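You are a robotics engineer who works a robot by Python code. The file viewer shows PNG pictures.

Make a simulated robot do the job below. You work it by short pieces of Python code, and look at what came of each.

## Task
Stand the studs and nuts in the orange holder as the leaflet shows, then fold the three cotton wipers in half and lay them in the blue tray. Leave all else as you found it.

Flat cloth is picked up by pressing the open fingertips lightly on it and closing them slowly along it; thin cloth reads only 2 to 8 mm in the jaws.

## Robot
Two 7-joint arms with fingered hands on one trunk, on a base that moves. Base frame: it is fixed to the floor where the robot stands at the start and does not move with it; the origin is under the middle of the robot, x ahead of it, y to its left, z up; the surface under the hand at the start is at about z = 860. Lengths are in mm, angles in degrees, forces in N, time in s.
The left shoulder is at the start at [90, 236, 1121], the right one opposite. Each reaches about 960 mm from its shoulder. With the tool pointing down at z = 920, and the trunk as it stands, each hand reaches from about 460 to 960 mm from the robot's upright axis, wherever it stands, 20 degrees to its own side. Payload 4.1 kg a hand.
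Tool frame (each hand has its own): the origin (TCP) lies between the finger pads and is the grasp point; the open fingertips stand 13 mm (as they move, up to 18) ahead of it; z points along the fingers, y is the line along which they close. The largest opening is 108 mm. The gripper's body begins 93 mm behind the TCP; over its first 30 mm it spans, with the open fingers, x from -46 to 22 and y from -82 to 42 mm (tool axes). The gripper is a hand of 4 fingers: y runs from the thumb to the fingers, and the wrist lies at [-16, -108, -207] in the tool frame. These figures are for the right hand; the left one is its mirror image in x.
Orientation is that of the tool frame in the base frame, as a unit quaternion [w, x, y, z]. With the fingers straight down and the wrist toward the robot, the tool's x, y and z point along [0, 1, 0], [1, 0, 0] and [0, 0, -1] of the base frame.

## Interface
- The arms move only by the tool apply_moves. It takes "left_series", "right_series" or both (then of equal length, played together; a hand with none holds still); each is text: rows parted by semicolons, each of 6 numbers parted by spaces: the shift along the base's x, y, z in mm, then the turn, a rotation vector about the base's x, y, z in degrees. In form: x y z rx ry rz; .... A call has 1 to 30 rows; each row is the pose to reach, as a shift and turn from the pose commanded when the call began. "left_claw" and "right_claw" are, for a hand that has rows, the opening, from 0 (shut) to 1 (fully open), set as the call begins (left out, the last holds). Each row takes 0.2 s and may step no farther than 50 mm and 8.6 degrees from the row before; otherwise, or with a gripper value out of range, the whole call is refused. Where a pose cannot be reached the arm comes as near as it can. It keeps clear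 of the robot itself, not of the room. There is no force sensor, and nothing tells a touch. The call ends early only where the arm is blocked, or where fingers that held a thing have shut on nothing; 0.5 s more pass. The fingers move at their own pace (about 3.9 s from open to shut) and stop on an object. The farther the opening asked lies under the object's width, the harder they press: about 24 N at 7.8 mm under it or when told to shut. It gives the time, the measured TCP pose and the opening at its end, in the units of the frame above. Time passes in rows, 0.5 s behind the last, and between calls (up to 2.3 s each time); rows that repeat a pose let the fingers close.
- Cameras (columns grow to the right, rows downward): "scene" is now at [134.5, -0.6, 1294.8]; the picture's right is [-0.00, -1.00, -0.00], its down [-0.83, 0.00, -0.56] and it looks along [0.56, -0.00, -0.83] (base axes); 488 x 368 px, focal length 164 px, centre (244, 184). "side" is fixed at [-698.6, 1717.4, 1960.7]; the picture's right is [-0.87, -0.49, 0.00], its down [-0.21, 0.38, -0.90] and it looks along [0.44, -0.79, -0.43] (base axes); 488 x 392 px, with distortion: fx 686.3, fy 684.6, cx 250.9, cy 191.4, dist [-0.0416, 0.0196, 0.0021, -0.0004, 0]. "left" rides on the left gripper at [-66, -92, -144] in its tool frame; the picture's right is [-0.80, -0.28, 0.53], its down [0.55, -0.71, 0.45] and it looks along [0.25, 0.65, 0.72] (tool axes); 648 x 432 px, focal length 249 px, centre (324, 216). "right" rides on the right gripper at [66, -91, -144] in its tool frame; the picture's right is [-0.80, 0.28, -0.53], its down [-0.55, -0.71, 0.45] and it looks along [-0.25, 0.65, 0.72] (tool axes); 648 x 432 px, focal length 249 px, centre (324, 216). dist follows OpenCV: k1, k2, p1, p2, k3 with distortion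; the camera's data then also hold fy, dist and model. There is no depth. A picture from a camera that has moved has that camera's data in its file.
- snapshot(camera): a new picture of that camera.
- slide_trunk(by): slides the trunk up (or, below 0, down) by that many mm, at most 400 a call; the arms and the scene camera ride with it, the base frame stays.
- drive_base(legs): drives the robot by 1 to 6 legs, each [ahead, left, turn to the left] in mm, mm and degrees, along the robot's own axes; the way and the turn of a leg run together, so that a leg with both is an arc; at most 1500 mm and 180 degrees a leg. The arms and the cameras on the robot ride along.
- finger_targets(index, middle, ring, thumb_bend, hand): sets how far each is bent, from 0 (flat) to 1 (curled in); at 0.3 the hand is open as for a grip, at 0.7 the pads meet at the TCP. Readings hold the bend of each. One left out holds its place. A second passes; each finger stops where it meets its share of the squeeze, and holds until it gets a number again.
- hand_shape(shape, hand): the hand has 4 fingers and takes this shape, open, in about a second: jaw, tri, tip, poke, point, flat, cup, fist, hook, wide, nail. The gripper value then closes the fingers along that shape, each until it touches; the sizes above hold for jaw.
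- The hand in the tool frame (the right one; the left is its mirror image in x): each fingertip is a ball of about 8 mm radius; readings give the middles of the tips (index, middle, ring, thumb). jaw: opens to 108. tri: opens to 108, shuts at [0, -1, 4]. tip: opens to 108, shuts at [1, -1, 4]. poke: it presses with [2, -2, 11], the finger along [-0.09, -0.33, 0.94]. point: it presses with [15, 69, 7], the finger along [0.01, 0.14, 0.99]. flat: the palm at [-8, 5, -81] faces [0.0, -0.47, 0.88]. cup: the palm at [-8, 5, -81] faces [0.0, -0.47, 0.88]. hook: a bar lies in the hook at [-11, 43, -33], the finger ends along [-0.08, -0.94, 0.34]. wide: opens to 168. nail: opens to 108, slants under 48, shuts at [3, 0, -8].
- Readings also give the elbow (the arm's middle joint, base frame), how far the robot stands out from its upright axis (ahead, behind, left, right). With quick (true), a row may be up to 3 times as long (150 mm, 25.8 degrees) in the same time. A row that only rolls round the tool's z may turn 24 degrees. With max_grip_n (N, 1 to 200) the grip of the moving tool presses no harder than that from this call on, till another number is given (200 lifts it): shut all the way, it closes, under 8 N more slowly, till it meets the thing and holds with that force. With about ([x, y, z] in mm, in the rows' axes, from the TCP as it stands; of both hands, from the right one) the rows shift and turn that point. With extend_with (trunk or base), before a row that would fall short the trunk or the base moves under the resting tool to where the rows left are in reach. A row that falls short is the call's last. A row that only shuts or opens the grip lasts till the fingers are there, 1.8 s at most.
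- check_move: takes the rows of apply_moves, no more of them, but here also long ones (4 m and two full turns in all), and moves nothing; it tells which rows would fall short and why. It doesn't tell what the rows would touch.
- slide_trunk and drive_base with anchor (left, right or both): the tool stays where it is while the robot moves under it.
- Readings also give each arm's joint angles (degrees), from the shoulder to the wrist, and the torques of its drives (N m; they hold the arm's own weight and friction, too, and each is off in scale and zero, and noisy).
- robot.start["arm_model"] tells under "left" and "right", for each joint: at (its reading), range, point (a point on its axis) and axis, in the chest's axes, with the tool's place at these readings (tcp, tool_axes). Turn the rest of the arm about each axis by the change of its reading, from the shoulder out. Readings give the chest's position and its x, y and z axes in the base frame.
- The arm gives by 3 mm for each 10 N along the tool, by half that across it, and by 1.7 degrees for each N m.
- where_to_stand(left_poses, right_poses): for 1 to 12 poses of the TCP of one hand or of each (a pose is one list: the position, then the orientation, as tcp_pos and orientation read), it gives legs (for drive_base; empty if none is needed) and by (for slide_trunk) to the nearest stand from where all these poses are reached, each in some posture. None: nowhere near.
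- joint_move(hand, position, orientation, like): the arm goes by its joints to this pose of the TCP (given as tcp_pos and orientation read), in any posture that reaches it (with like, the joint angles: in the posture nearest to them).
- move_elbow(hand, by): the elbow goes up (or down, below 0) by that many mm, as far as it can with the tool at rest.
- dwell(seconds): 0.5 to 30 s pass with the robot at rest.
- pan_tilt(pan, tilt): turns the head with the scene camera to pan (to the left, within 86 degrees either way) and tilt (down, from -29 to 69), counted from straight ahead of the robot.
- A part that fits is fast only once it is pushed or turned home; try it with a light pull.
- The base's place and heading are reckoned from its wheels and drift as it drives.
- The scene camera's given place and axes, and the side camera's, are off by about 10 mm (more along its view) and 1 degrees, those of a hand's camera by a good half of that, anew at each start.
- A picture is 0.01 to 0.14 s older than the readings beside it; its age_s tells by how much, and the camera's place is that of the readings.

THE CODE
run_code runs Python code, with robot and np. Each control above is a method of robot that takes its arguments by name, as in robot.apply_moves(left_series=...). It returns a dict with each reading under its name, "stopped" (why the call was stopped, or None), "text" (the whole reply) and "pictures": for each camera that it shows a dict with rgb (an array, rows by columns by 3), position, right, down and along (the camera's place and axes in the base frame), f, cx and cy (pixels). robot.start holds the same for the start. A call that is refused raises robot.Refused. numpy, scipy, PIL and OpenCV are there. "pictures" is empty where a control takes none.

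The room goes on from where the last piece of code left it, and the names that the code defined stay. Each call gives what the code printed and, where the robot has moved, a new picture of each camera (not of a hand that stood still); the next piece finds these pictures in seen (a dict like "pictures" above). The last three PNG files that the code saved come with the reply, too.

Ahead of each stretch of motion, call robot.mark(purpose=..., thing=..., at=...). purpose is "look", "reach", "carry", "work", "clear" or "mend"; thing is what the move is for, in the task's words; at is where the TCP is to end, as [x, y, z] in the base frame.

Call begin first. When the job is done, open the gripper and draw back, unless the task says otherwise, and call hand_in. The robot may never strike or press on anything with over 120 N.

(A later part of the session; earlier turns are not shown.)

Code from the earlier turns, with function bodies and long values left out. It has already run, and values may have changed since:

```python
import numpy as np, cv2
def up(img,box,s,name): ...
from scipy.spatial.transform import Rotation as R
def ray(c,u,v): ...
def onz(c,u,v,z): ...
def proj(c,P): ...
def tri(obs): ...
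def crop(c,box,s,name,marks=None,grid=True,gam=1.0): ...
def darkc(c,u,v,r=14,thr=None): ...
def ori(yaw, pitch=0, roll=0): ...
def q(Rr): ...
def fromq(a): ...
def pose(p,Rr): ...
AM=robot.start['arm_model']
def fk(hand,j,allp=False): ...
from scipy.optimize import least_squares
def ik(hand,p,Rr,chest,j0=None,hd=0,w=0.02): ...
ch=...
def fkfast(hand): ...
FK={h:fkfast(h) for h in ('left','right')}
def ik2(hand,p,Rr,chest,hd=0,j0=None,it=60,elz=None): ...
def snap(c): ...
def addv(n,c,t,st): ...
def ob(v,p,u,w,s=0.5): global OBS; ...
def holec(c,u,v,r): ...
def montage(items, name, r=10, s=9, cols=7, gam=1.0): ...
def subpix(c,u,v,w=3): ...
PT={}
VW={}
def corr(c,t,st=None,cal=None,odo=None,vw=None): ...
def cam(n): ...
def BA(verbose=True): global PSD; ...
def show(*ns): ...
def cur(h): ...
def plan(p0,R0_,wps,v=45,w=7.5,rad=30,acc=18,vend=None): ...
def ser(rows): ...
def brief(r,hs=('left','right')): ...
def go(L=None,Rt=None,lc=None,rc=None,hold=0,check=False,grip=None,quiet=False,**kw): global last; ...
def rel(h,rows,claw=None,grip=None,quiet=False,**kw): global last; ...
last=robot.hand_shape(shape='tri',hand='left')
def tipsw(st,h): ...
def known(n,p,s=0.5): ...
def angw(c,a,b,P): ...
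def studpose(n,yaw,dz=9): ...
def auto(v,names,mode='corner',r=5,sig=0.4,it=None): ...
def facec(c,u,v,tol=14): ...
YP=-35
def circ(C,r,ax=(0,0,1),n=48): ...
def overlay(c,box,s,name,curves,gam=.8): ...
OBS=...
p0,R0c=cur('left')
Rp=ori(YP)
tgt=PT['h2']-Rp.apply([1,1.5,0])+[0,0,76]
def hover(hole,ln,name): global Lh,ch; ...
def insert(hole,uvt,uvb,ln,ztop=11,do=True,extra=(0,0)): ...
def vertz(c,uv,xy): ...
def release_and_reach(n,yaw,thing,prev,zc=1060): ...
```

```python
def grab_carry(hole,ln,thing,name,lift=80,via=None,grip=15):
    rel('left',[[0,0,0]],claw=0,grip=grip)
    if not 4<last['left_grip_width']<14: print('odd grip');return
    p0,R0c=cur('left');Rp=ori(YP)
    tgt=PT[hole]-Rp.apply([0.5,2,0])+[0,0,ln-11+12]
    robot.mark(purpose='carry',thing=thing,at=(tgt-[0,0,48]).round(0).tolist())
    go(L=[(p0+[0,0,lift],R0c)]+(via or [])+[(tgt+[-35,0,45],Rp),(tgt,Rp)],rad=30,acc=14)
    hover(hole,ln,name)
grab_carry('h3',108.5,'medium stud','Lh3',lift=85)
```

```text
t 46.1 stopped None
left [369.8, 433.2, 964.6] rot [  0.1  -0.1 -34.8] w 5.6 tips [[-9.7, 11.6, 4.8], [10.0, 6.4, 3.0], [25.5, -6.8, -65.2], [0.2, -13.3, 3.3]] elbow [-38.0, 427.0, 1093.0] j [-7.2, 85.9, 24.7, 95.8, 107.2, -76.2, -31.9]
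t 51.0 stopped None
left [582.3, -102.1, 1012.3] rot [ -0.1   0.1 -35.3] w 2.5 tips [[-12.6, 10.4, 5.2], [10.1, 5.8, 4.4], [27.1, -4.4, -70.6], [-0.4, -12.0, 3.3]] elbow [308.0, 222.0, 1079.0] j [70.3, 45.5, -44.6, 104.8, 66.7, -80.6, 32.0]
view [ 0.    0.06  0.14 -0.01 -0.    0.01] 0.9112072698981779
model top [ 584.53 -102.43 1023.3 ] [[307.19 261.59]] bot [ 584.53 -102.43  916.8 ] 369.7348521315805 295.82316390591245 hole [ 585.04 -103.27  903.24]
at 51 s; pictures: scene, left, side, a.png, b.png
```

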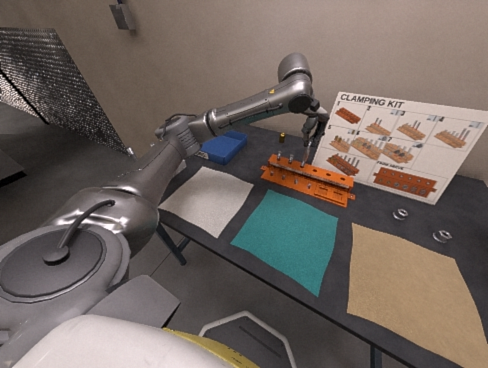

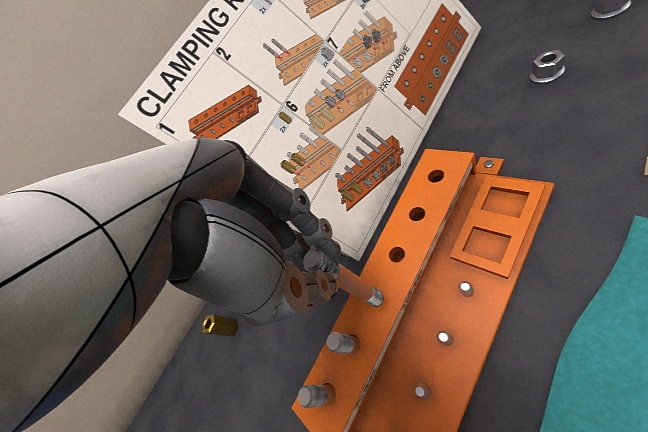

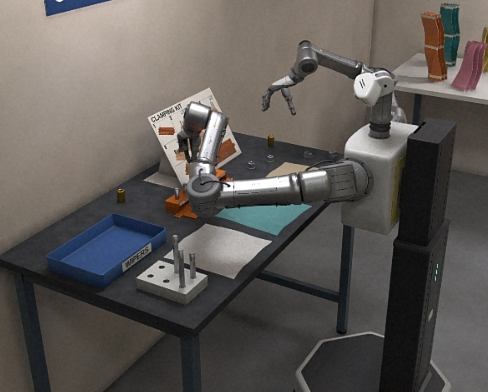

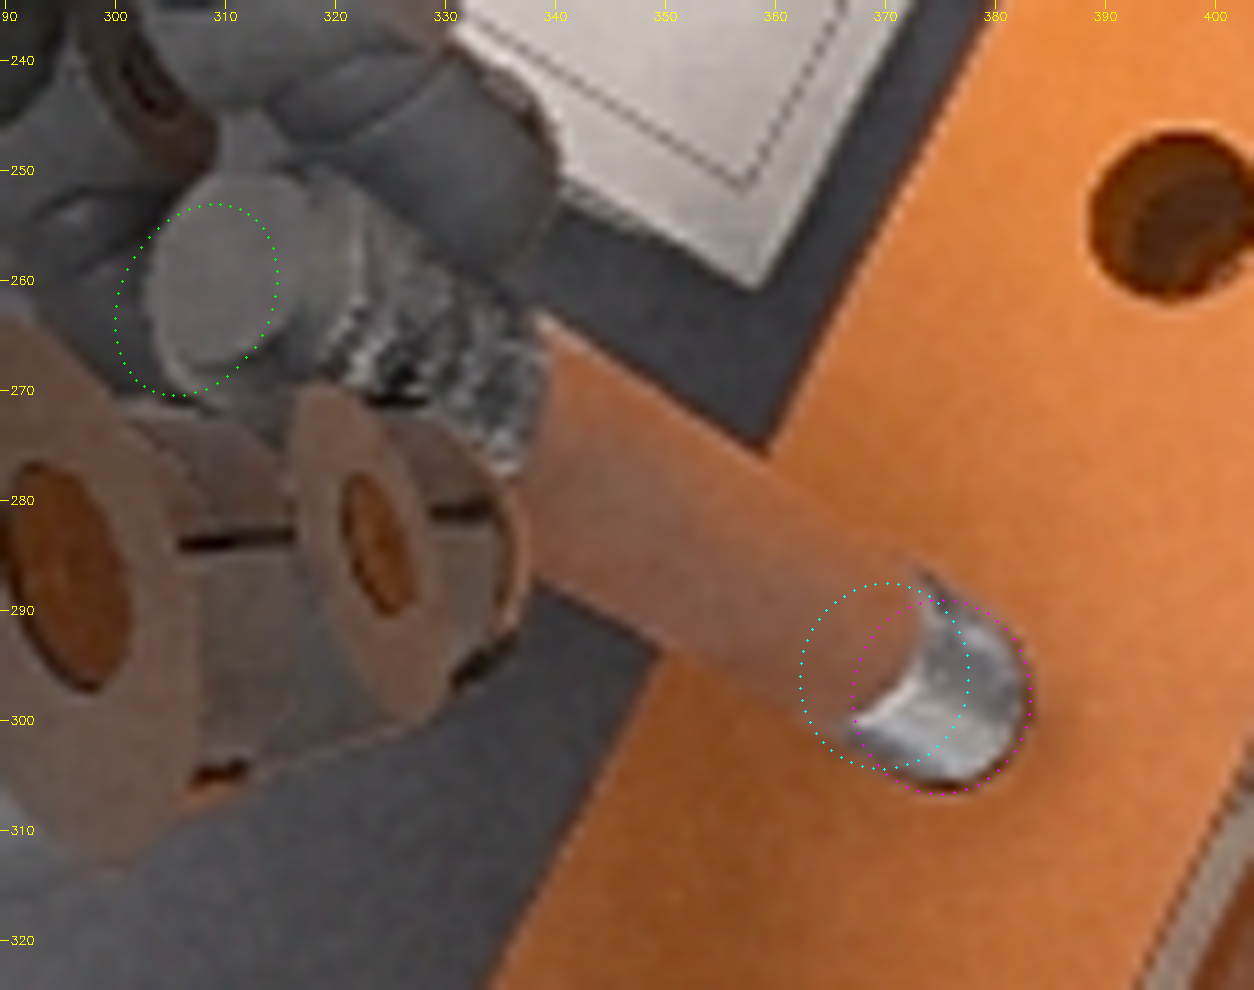

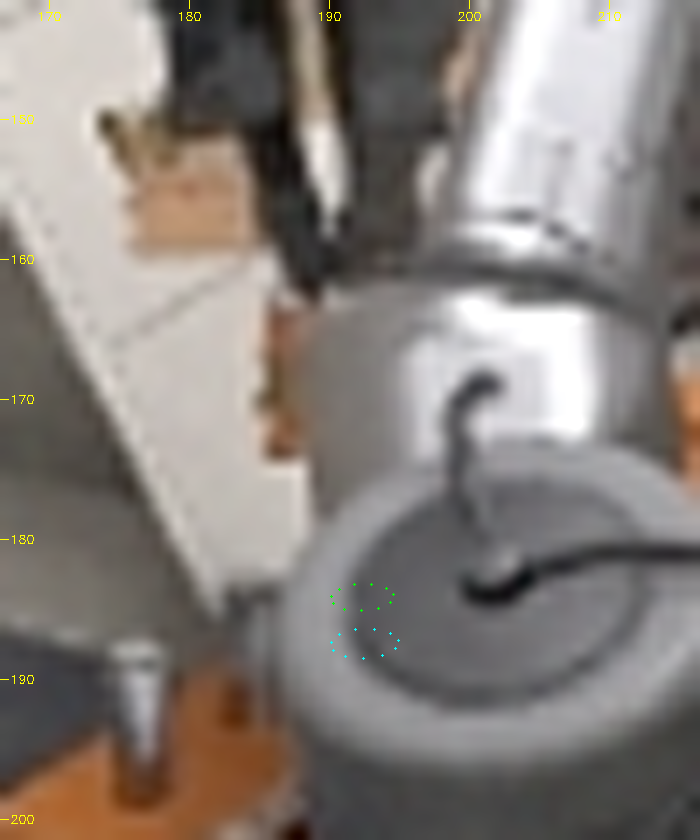

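```python
insert('h3',(310.2,258.8),(375.3,297.2),108.5,do=False)
Sx=snap('scene');addv('Sx',Sx,'scene',1);cs=corr(Sx,'scene',vw=VW['S3'])
p,Rr=cur('left')
cv=[circ(onz(ch,375.3,297.2,z),8,n=16) for z in (917,905)]
overlay(cs,(280,130,330,180),20,'a.png',cv+[circ(PT['h3'],8.7,n=16),circ(PT['h4'],8.7,n=16)],gam=.7)
crop(Sx,(280,130,330,180),20,'b.png',gam=.7)
```

```text
top [ 583.44 -105.02 1023.3 ] bot [ 578.85 -104.    916.8 ] shift [6.19 0.73] tilt deg [ 2.47 -0.55] gap 11.561971233094368
at 51 s; pictures: a.png, b.png
```

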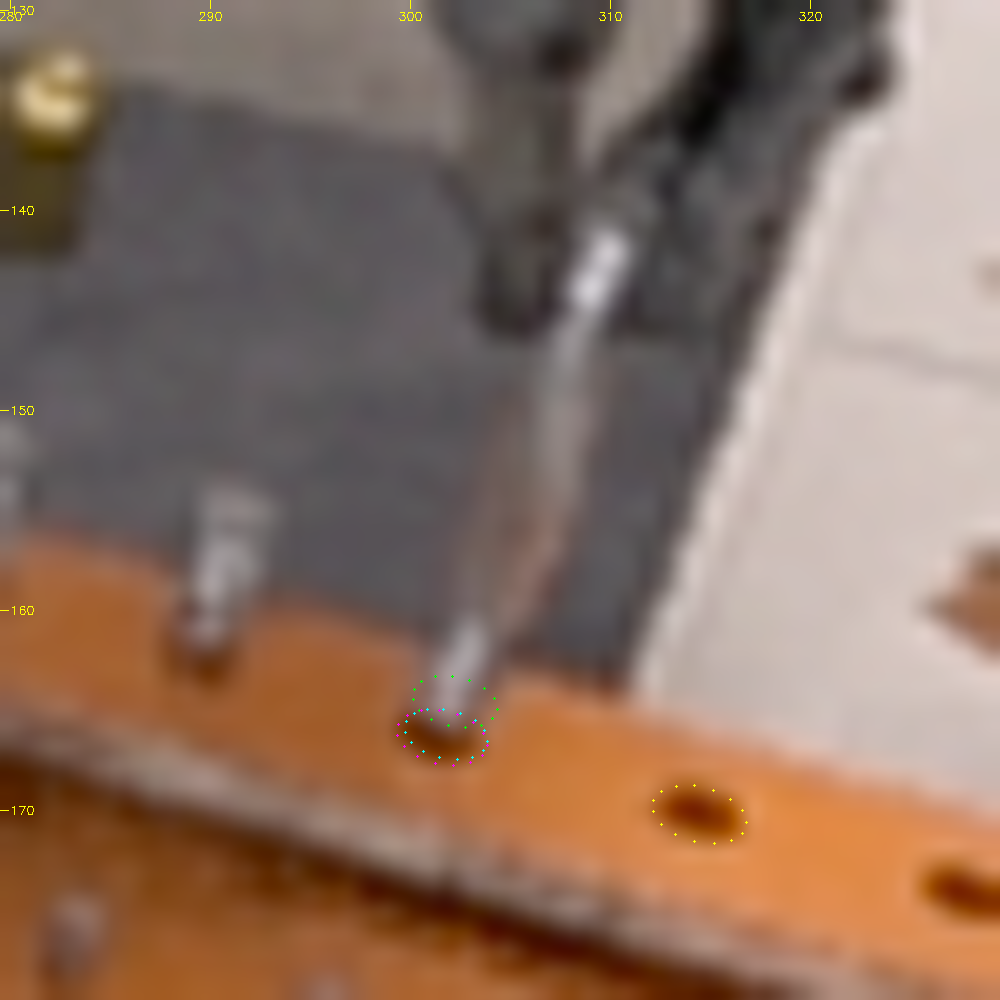

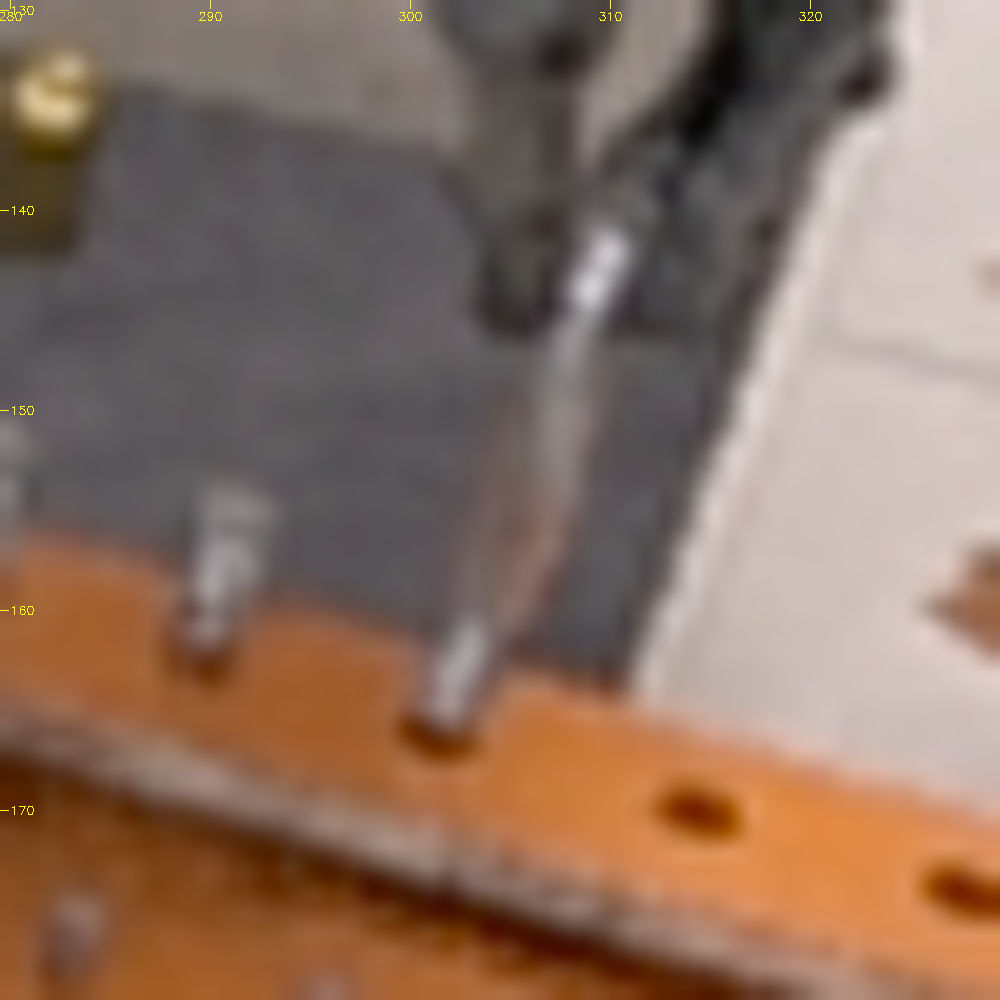

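```python
def insert(hole,uvt,uvb,ln,ztop=11,do=True,extra=(0,0),depth=36.0):
    p,Rr=cur('left');top=onz(ch,*uvt,p[2]+ztop);bot=onz(ch,*uvb,p[2]+ztop-ln+2)
    ax=(top-bot)/np.linalg.norm(top-bot);rv=np.cross(ax,[0,0,1.]);Q=R.from_rotvec(rv)
    bot2=p+Q.apply(bot-p);d=(PT[hole]-bot2)[:2]+extra;gap=bot2[2]-2-PT[hole][2]
    print('top',top,'bot',bot,'shift',d,'turn',np.degrees(rv),'gap',gap)
    if not do: return
    rows=[];zs=[gap*.25,gap*.5,gap*.75,gap-.5,gap+2.5,gap+6.5,gap+13,gap+21,gap+28,gap+33,gap+depth]
    for k,z in enumerate(zs):
        f=.6 if k==0 else 1
        rows.append([d[0]*f,d[1]*f,-z]+list(np.degrees(rv)*f))
    rel('left',rows);print(last['left_joint torques'])
    Lx=snap('left');overlay(corr(Lx,'left'),(280,230,420,330),9,'a.png',[circ(PT[hole],8.7)])
insert('h3',(310.2,258.8),(375.3,297.2),109.2)
```

```text
top [ 583.44 -105.02 1023.3 ] bot [ 579.17 -104.    916.1 ] shift [2.04 1.64] turn [-0.55 -2.28  0.  ] gap 10.835887401818354
t 53.7 stopped None
left [584.5, -100.0, 965.4] rot [  0.1  -2.2 -35.3] w 2.7 tips [[-10.7, 10.0, 5.3], [10.1, 5.8, 4.4], [27.1, -4.4, -70.6], [-0.4, -12.0, 3.3]] elbow [296.0, 231.0, 1045.0] j [64.8, 45.3, -46.2, 107.0, 60.3, -75.9, 32.3]
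[36.02, 6.87, 7.43, 1.93, -1.63, 0.9, -0.12]
at 54 s; pictures: scene, left, side, a.png
```

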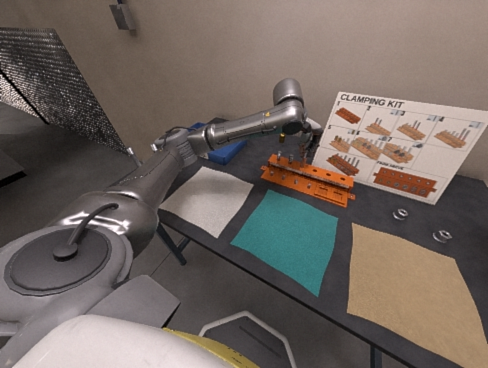

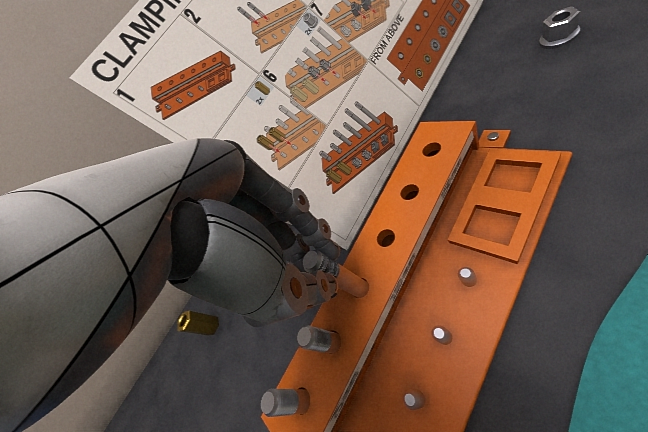

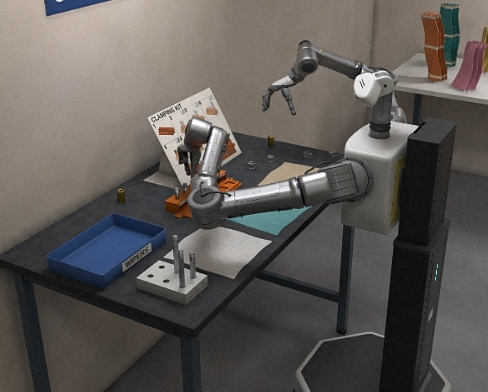

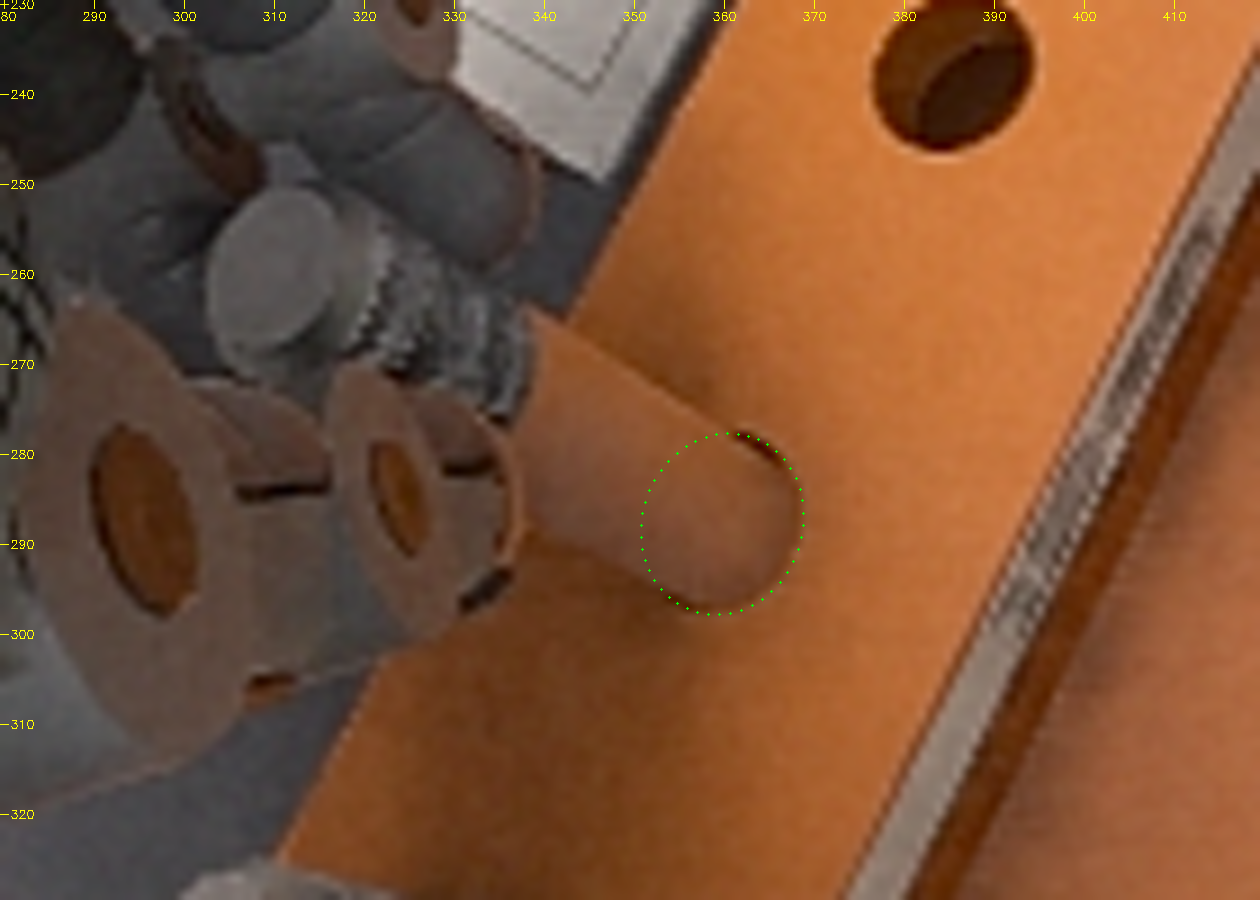

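```python
p,Rr=studpose('MNR',-135,11);p0,R0c=cur('left')
go(L=[(p0+[0,0,60],R0c),(np.r_[p[:2],1070],Rr),(p,Rr)],check=True)
print(ik2('left',p,Rr,(-114,-196,1108),j0=[-7,86,25,96,107,-76,-100]))
```

```text
19 every row is in reach
left fingertips at the last pose, as now bent (base frame): [[246.0, 378.0, 960.0], [264.0, 366.0, 961.0], [283.0, 362.0, 1036.0], [269.0, 386.0, 962.0]]
(array([  46.18,  104.56,  -47.18,   97.79,  135.85, -107.82, -121.87]), np.float64(3.272176650208428e-13), np.float64(7.180401948978329), array([  11.35,  409.7 , 1215.57]))
at 54 s; pictures: scene, side
```

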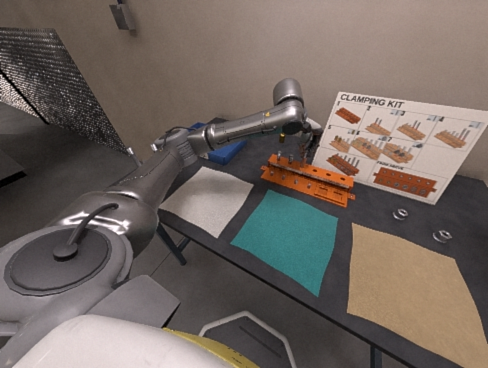

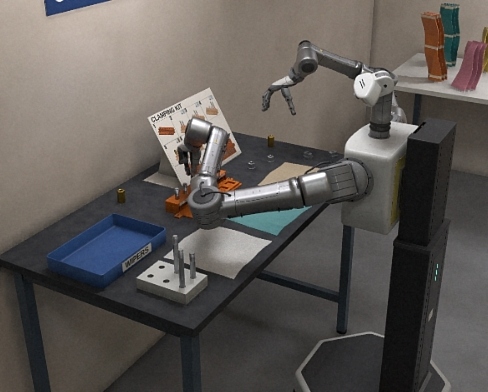

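```python
OFF=np.array([0.2,1.5,0])
release_and_reach('MNR',-133,'medium stud','medium stud',zc=1075)
```

```text
t 61.5 stopped None
left [260.9, 377.7, 965.2] rot [   0.1   -0.3 -132.7] w 33.3 tips [[-10.3, 24.4, 3.5], [10.0, 23.9, 4.4], [26.4, -7.0, -60.6], [1.5, -24.5, 3.3]] elbow [13.0, 398.0, 1255.0] j [119.9, 105.3, -127.5, 97.8, 137.0, -101.8, -125.6]
stud in tool [ -0.43   1.03 -10.1 ]
at 61 s; pictures: scene, left, side, a.png
```

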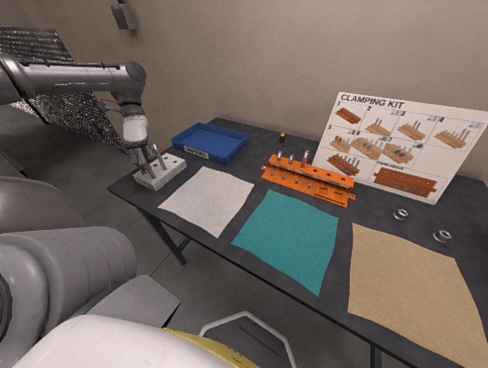

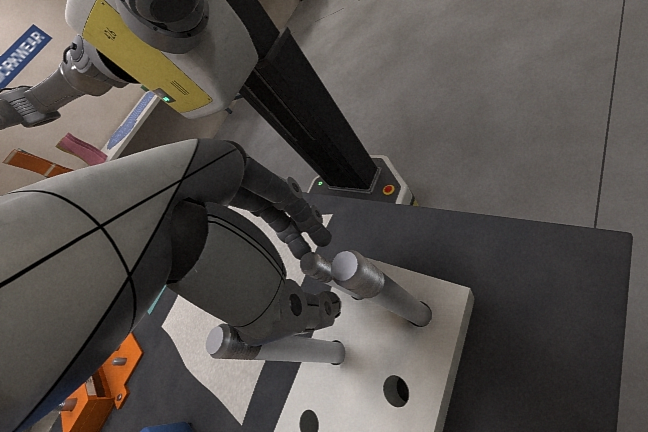

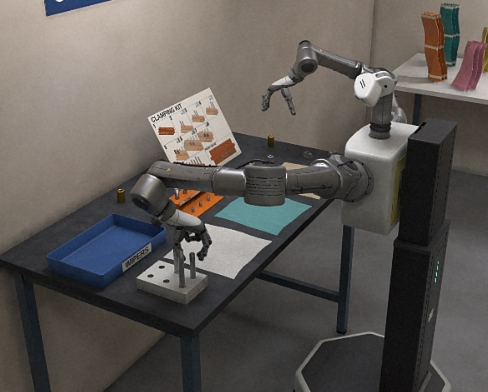

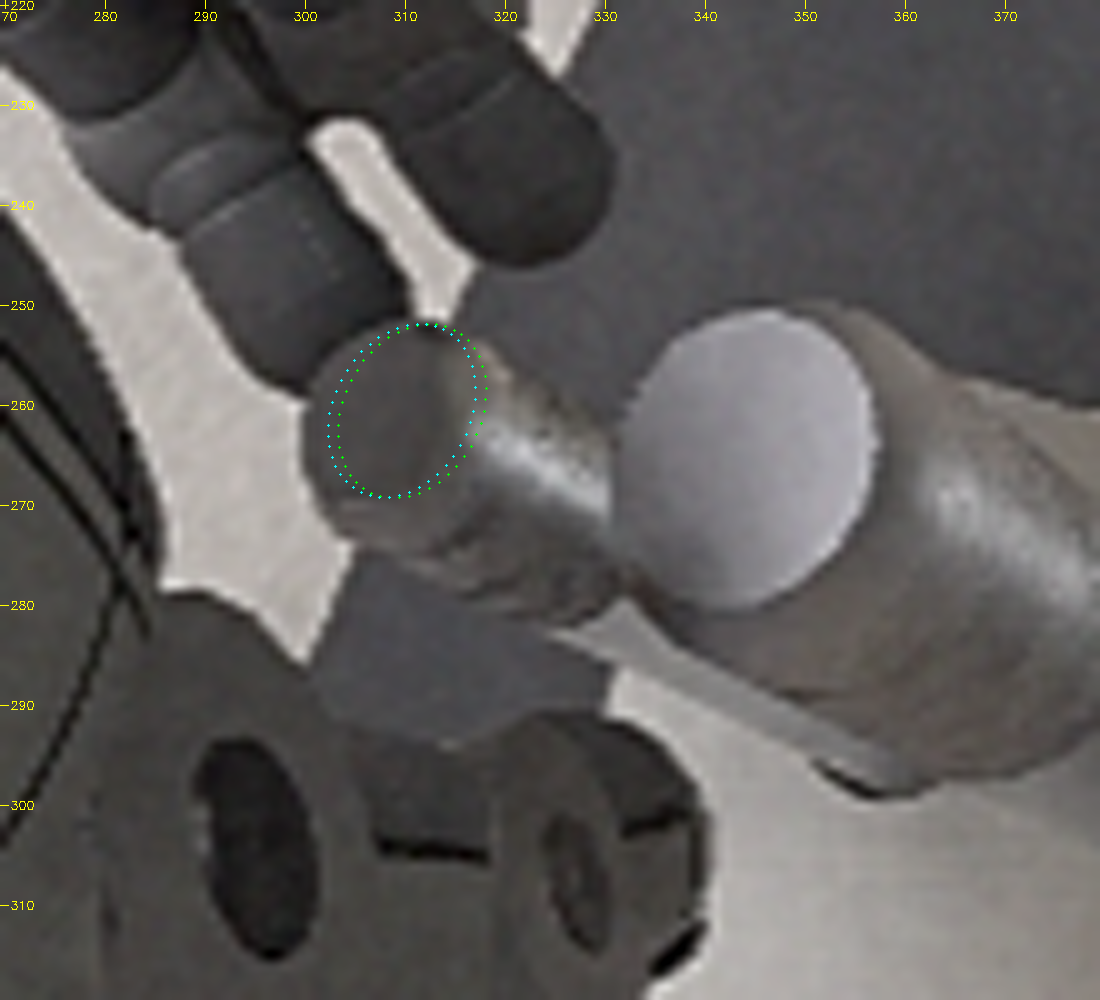

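```python
rel('left',[[0,0,0]],claw=0.03,grip=15)
Lx=snap('left');crop(Lx,(270,220,380,320),10,'a.png',gam=.7)
```

```text
t 63.4 stopped None
left [260.9, 378.4, 964.3] rot [   0.    -0.2 -132.7] w 8.5 tips [[-8.7, 9.4, 4.3], [10.2, 11.7, 3.8], [26.3, -6.6, -65.7], [0.0, -12.5, 2.8]] elbow [14.0, 398.0, 1255.0] j [119.7, 105.2, -127.5, 97.7, 137.0, -101.7, -125.8]
at 63 s; pictures: scene, left, side, a.png
```

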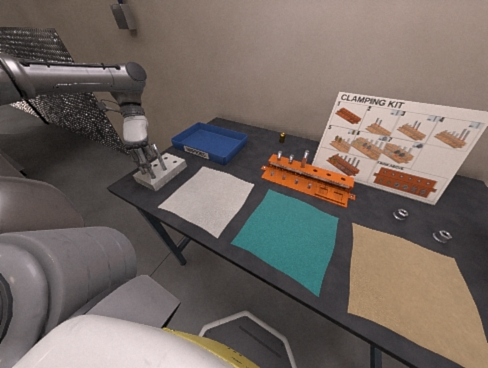

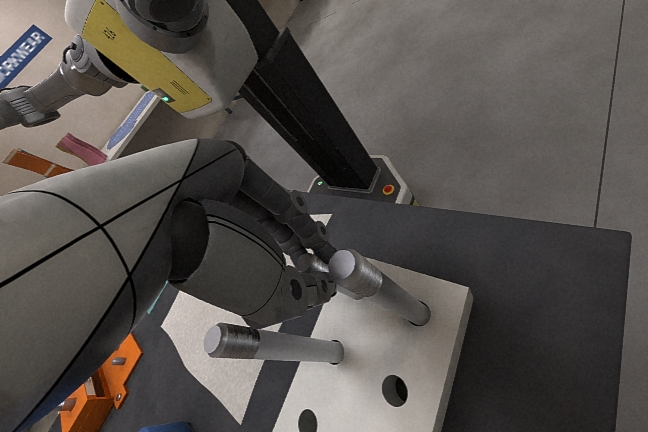

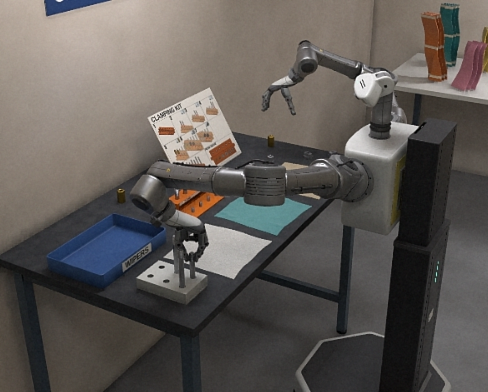

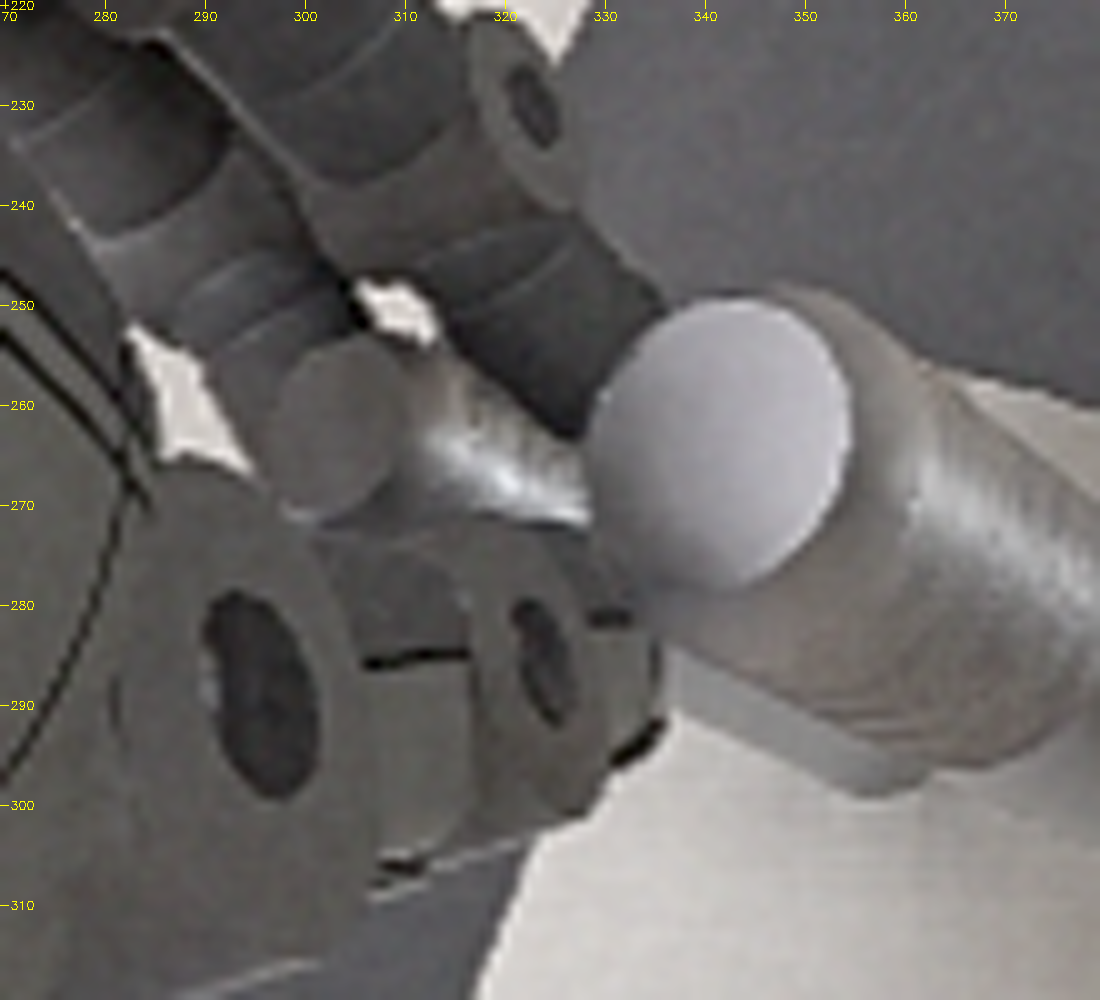

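```python
def carry(hole,ln,thing,name,lift=80,via=None,ztop=11):
    p0,R0c=cur('left');Rp=ori(YP)
    tgt=PT[hole]-Rp.apply([0.5,2,0])+[0,0,ln-ztop+12]
    robot.mark(purpose='carry',thing=thing,at=(tgt-[0,0,48]).round(0).tolist())
    go(L=[(p0+[0,0,lift],R0c)]+(via or [])+[(tgt+[-50,10,40],Rp),(tgt,Rp)],rad=30,acc=14)
    hover(hole,ln,name)
p0,_=cur('left')
carry('h4',108.5,'medium stud','Lh4',lift=95,via=[(p0+[15,-90,100],ori(-112))])
```

```text
t 68.6 stopped None
left [583.9, -152.5, 1012.6] rot [ -0.2  -0.2 -35.2] w 6.9 tips [[-10.9, 7.0, 3.6], [10.2, 11.7, 3.8], [27.2, -5.2, -71.4], [-1.4, -11.4, 3.0]] elbow [244.0, 56.0, 1410.0] j [135.5, 35.6, -139.3, 101.7, 122.5, -10.2, 30.6]
view [ 0.5   0.35  0.18  0.02 -0.05  0.02] 2.0917250962161438
model top [ 586.09 -152.8  1023.61] [[308.21 261.56]] bot [ 586.09 -152.8   917.11] 370.76069267139786 296.1733902592763 hole [ 585.44 -153.4   903.23]
at 69 s; pictures: scene, left, side, a.png, b.png
```

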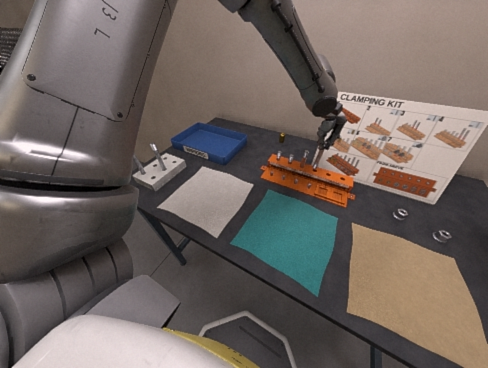

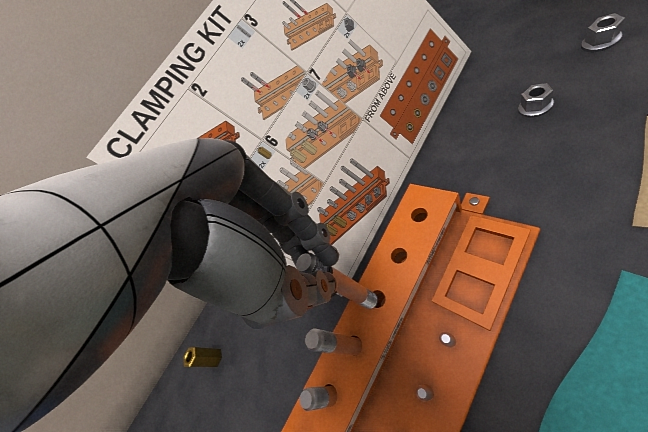

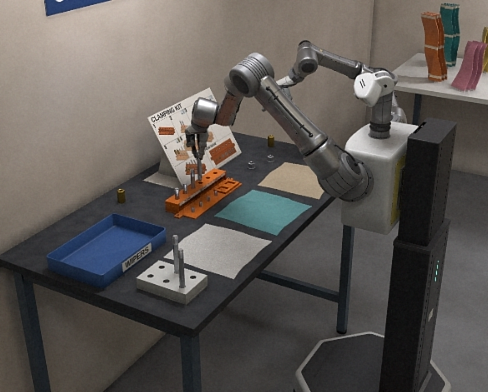

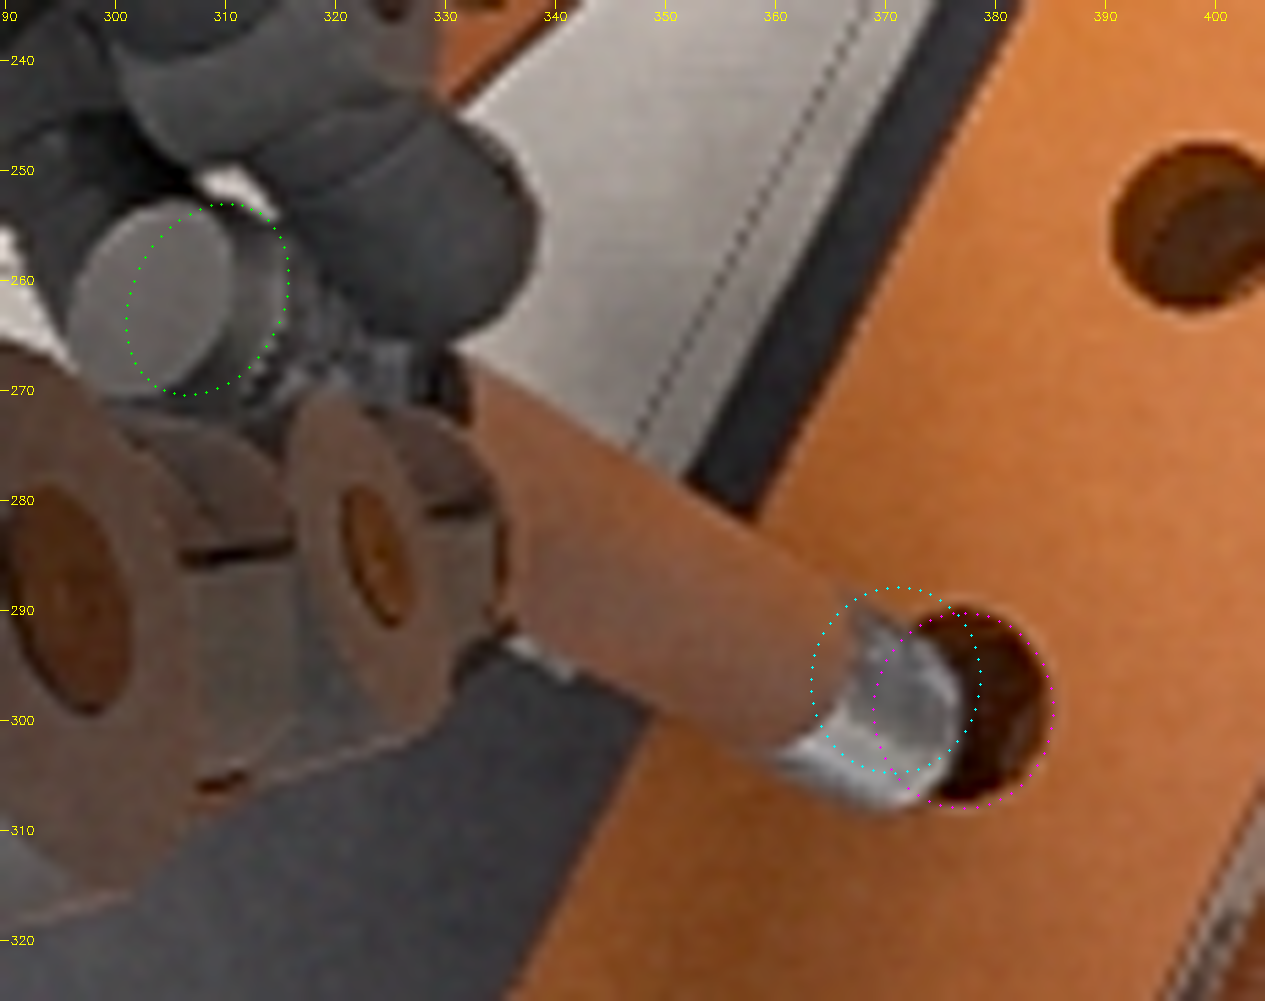

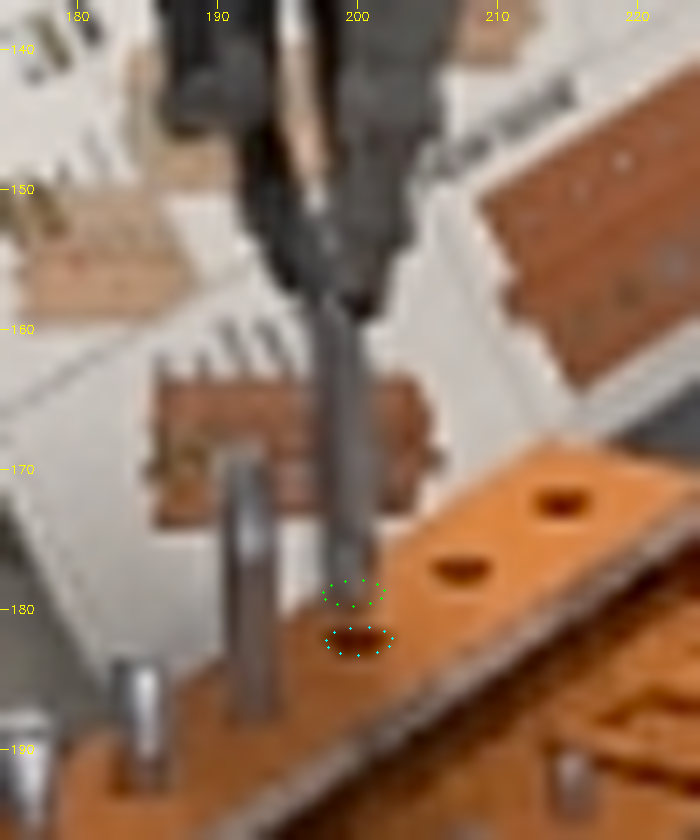

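```python
insert('h4',(303.2,261.5),(369.2,299.7),109,ztop=12)
```

```text
top [ 589.11 -151.14 1024.6 ] bot [ 585.64 -149.15  917.6 ] shift [-3.28 -2.48] turn [-1.07 -1.86  0.  ] gap 12.426284409052641
t 71.3 stopped None
left [580.0, -155.7, 964.5] rot [ -0.4  -2.1 -35.2] w 7.8 tips [[-10.9, 7.0, 3.6], [8.6, 12.4, 3.9], [27.2, -5.2, -71.4], [-0.6, -12.1, 3.1]] elbow [249.0, -3.0, 1403.0] j [136.4, 26.1, -148.2, 103.2, 136.4, 3.3, 22.6]
[34.15, 6.09, -0.62, -4.48, -0.72, 0.92, -0.01]
at 71 s; pictures: scene, left, side, a.png
```

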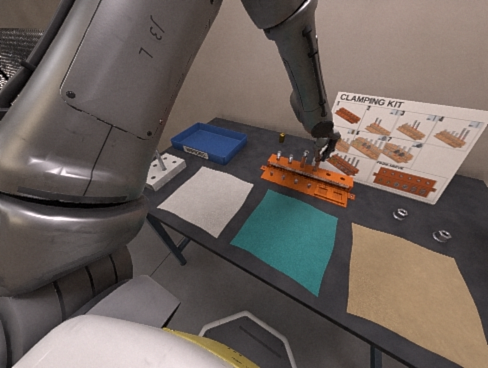

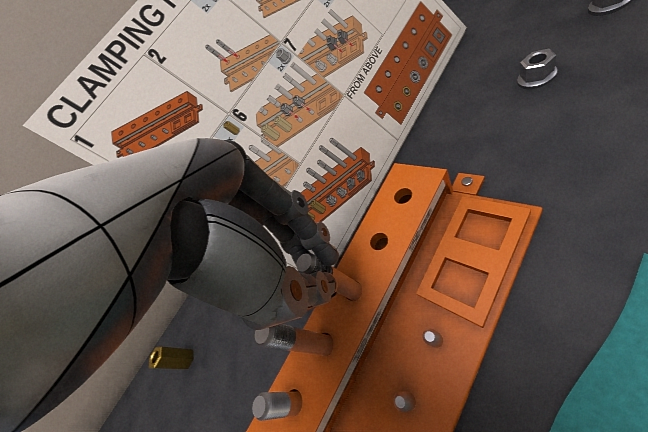

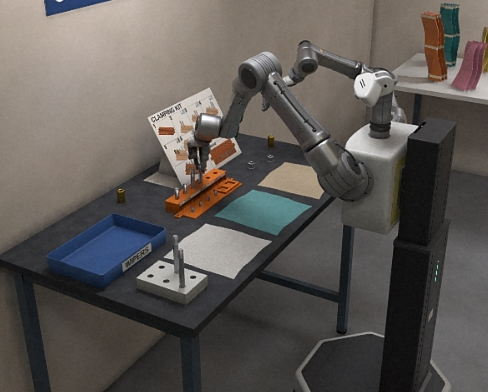

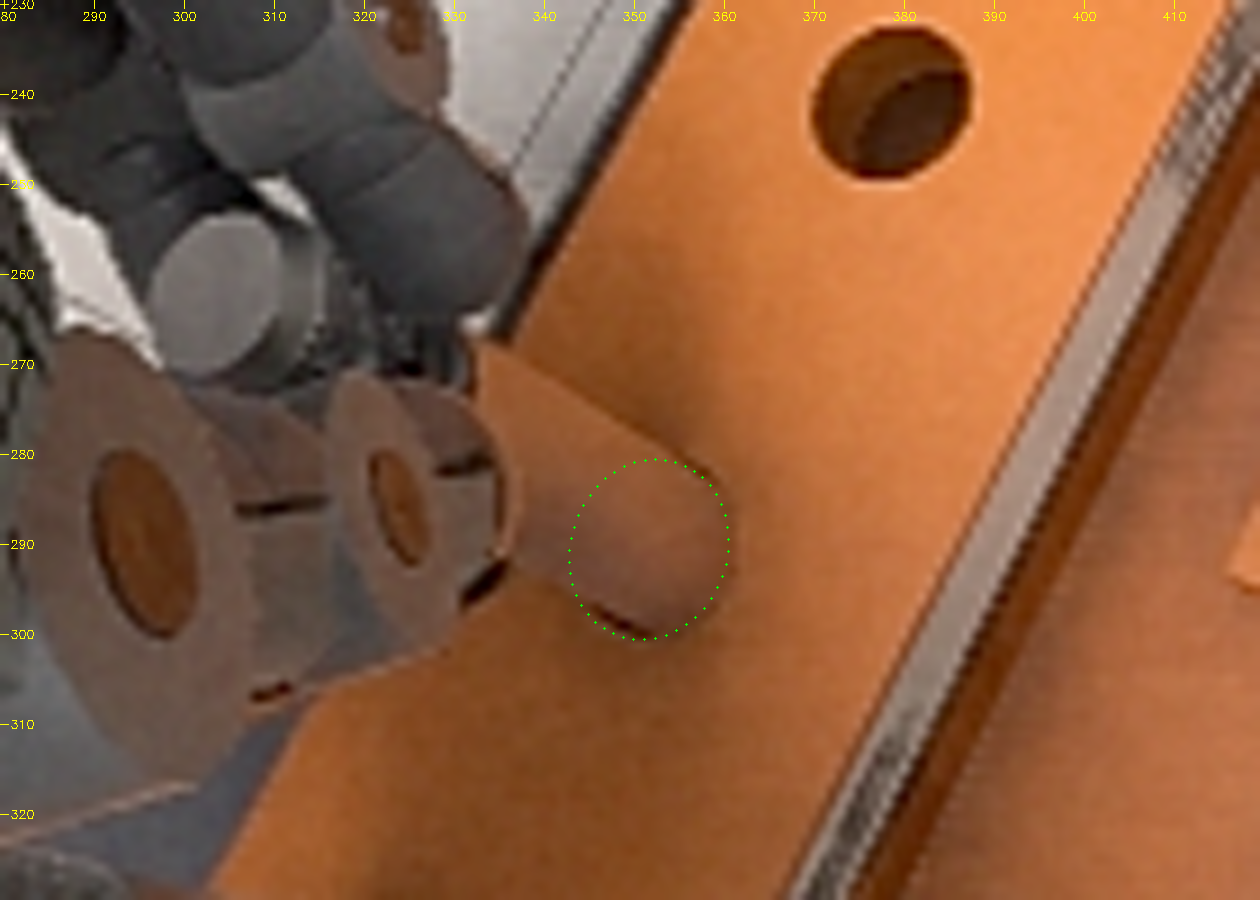

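```python
p,Rr=studpose('LMR',YP,11);p0,R0c=cur('left')
go(L=[(p0+[0,0,60],R0c),(np.r_[p[:2],1075],Rr),(p,Rr)],check=True)
def chk(h,wps):
    p0,R0c=cur(h);rows=[np.r_[np.array(p)-p0,(Rr*R0c.inv()).as_rotvec(degrees=True)] for p,Rr in wps]
    print(robot.check_move(**{h+'_series':ser(rows)})['text'])
t5=PT['h5']+[0,0,151];t6=PT['h6']+[0,0,151]
chk('left',[(p0+[0,0,60],R0c),(np.r_[p[:2],1075],Rr),(p,Rr),(p+[0,0,80],Rr),(t5+[-50,10,40],Rr),(t5,Rr),(t5-[0,0,48],Rr),(t5,Rr),(PT['LNL']+[0,0,60],Rr),(PT['LNL']-[0,0,11],Rr),(PT['LNL']+[0,0,60],Rr),(t6,Rr),(t6-[0,0,48],Rr)])
```

```text
18 left hand would fall short: row 5 (row 5: joint 3 at its end (1 is at the shoulder); short by 37.0 mm and 0.0 degrees; another posture of the arm reaches the last pose; with extend_with the robot looks for a place from which the rows are in reach)
left fingertips at the last pose, as now bent (base frame): [[314.0, 367.0, 1001.0], [329.0, 379.0, 1001.0], [325.0, 404.0, 1076.0], [304.0, 386.0, 1002.0]]
left hand would fall short: row 2 (row 2: joint 3 at its end (1 is at the shoulder); short by 506.0 mm and 2.0 degrees; another posture of the arm reaches the last pose; with extend_with the robot looks for a place from which the rows are in reach)
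left fingertips at the last pose, as now bent (base frame): [[586.0, -266.0, 1002.0], [601.0, -253.0, 1002.0], [598.0, -228.0, 1077.0], [577.0, -247.0, 1003.0]]
at 71 s; pictures: scene, side
```

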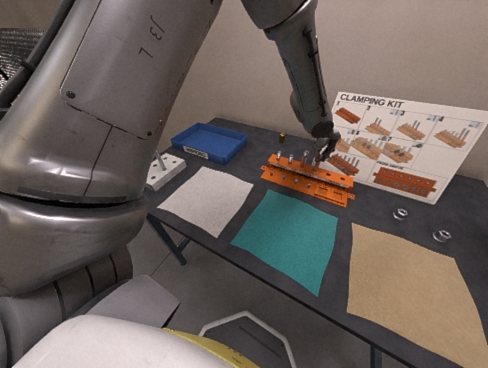

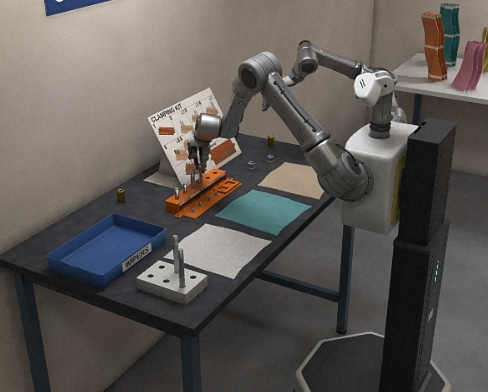

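```python
CH=np.array(last['chest position'])
def ikn(hand,p,Rr,j0,chest=None,it=30):
    chest=CH if chest is None else chest
    rg=np.array(AM[hand]['range']);j=np.array(j0,float);pl=np.array(p)-chest;Rl=Rr.as_matrix()
    for k in range(it):
        t,a,pts,ax=FK[hand](j);E=Rl@a.T;e=np.r_[pl-t,150*np.array([E[2,1]-E[1,2],E[0,2]-E[2,0],E[1,0]-E[0,1]])]
        J=np.vstack([np.cross(ax,t-pts).T,300*ax.T]);dj=np.degrees(J.T@np.linalg.solve(J@J.T+25*np.eye(6),e));dj*=min(1,8/np.abs(dj).max());j=np.clip(j+dj,rg[:,0],rg[:,1])
    return j
ja=ikn('left',p0+[0,0,85],R0c,last['left_joint angles']);jb=ikn('left',np.r_[p[:2],1080],Rr,[15.9,85.7,21.8,96.4,112.7,-96.1,-20])
print(ja,jb)
for s in np.linspace(0,1,11):
    t,a,pts,_=FK['left'](ja+(jb-ja)*s);print((t+CH).round(0),a[:,2].round(2),(pts[3]+CH).round(0))
```

```text
[ 138.42   35.95 -138.7   100.3   132.03  -12.16   22.44] [ -1.73  80.92  44.08 107.19 106.05 -97.9  -15.02]
[ 580. -156. 1050.] [ 0.03 -0.02 -1.  ] [ 229.   52. 1426.]
[ 527. -215.  990.] [-0.18 -0.1  -0.98] [ 278.   96. 1363.]
[ 487. -246.  978.] [-0.31 -0.19 -0.93] [ 306.  143. 1295.]
[ 472. -242.  993.] [-0.38 -0.29 -0.88] [ 312.  192. 1225.]
[ 477. -201. 1013.] [-0.38 -0.38 -0.84] [ 297.  242. 1160.]
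[ 490. -126. 1027.] [-0.33 -0.45 -0.83] [ 263.  289. 1105.]
[ 494.  -26. 1031.] [-0.24 -0.48 -0.84] [ 213.  332. 1063.]
[ 479.   87. 1029.] [-0.14 -0.46 -0.88] [ 152.  368. 1038.]
[ 441.  200. 1032.] [-0.05 -0.36 -0.93] [  87.  396. 1031.]
[ 383.  300. 1047.] [ 0.   -0.2  -0.98] [  24.  414. 1043.]
[ 314.  379. 1080.] [-0.  0. -1.] [ -30.  423. 1069.]
at 71 s; pictures: none, as the robot has not moved
```

```python
p0,R0c=cur('left')
robot.mark(purpose='clear',thing='medium stud',at=[560,-140,1055])
rel('left',[[0,0,0]],claw=0.3,quiet=True)
p0,R0c=cur('left')
go(L=[(p0+[0,0,45],R0c),(p0+[-20,15,90],ori(YP))],rad=20)
p,Rr=studpose('LMR',YP,11)
go(L=[(np.r_[p[:2],1075],Rr),(p,Rr)],check=True)
chk('left',[(np.r_[p[:2],1075],Rr),(p,Rr),(p+[0,0,80],Rr),(t5+[-50,10,40],Rr),(t5,Rr),(t5-[0,0,48],Rr),(t5,Rr),(PT['LNL']+[0,0,60],Rr),(PT['LNL']-[0,0,11],Rr),(PT['LNL']+[0,0,60],Rr),(t6,Rr),(t6-[0,0,48],Rr)])
```

```text
t 74.3 stopped None
left [560.9, -140.1, 1055.1] rot [  0.1   0.1 -35.2] w 33.9 tips [[-9.7, 23.9, 3.5], [10.1, 23.6, 4.5], [27.4, -6.9, -60.0], [2.2, -25.3, 2.6]] elbow [213.0, 70.0, 1438.0] j [141.1, 38.9, -139.0, 104.1, 131.9, -14.3, 22.3]
16 every row is in reach
left fingertips at the last pose, as now bent (base frame): [[328.0, 357.0, 1001.0], [339.0, 374.0, 1000.0], [323.0, 405.0, 1065.0], [294.0, 395.0, 1002.0]]
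every row is in reach
left fingertips at the last pose, as now bent (base frame): [[600.0, -275.0, 1002.0], [611.0, -259.0, 1001.0], [596.0, -227.0, 1066.0], [567.0, -237.0, 1003.0]]
at 74 s; pictures: scene, left, side
```

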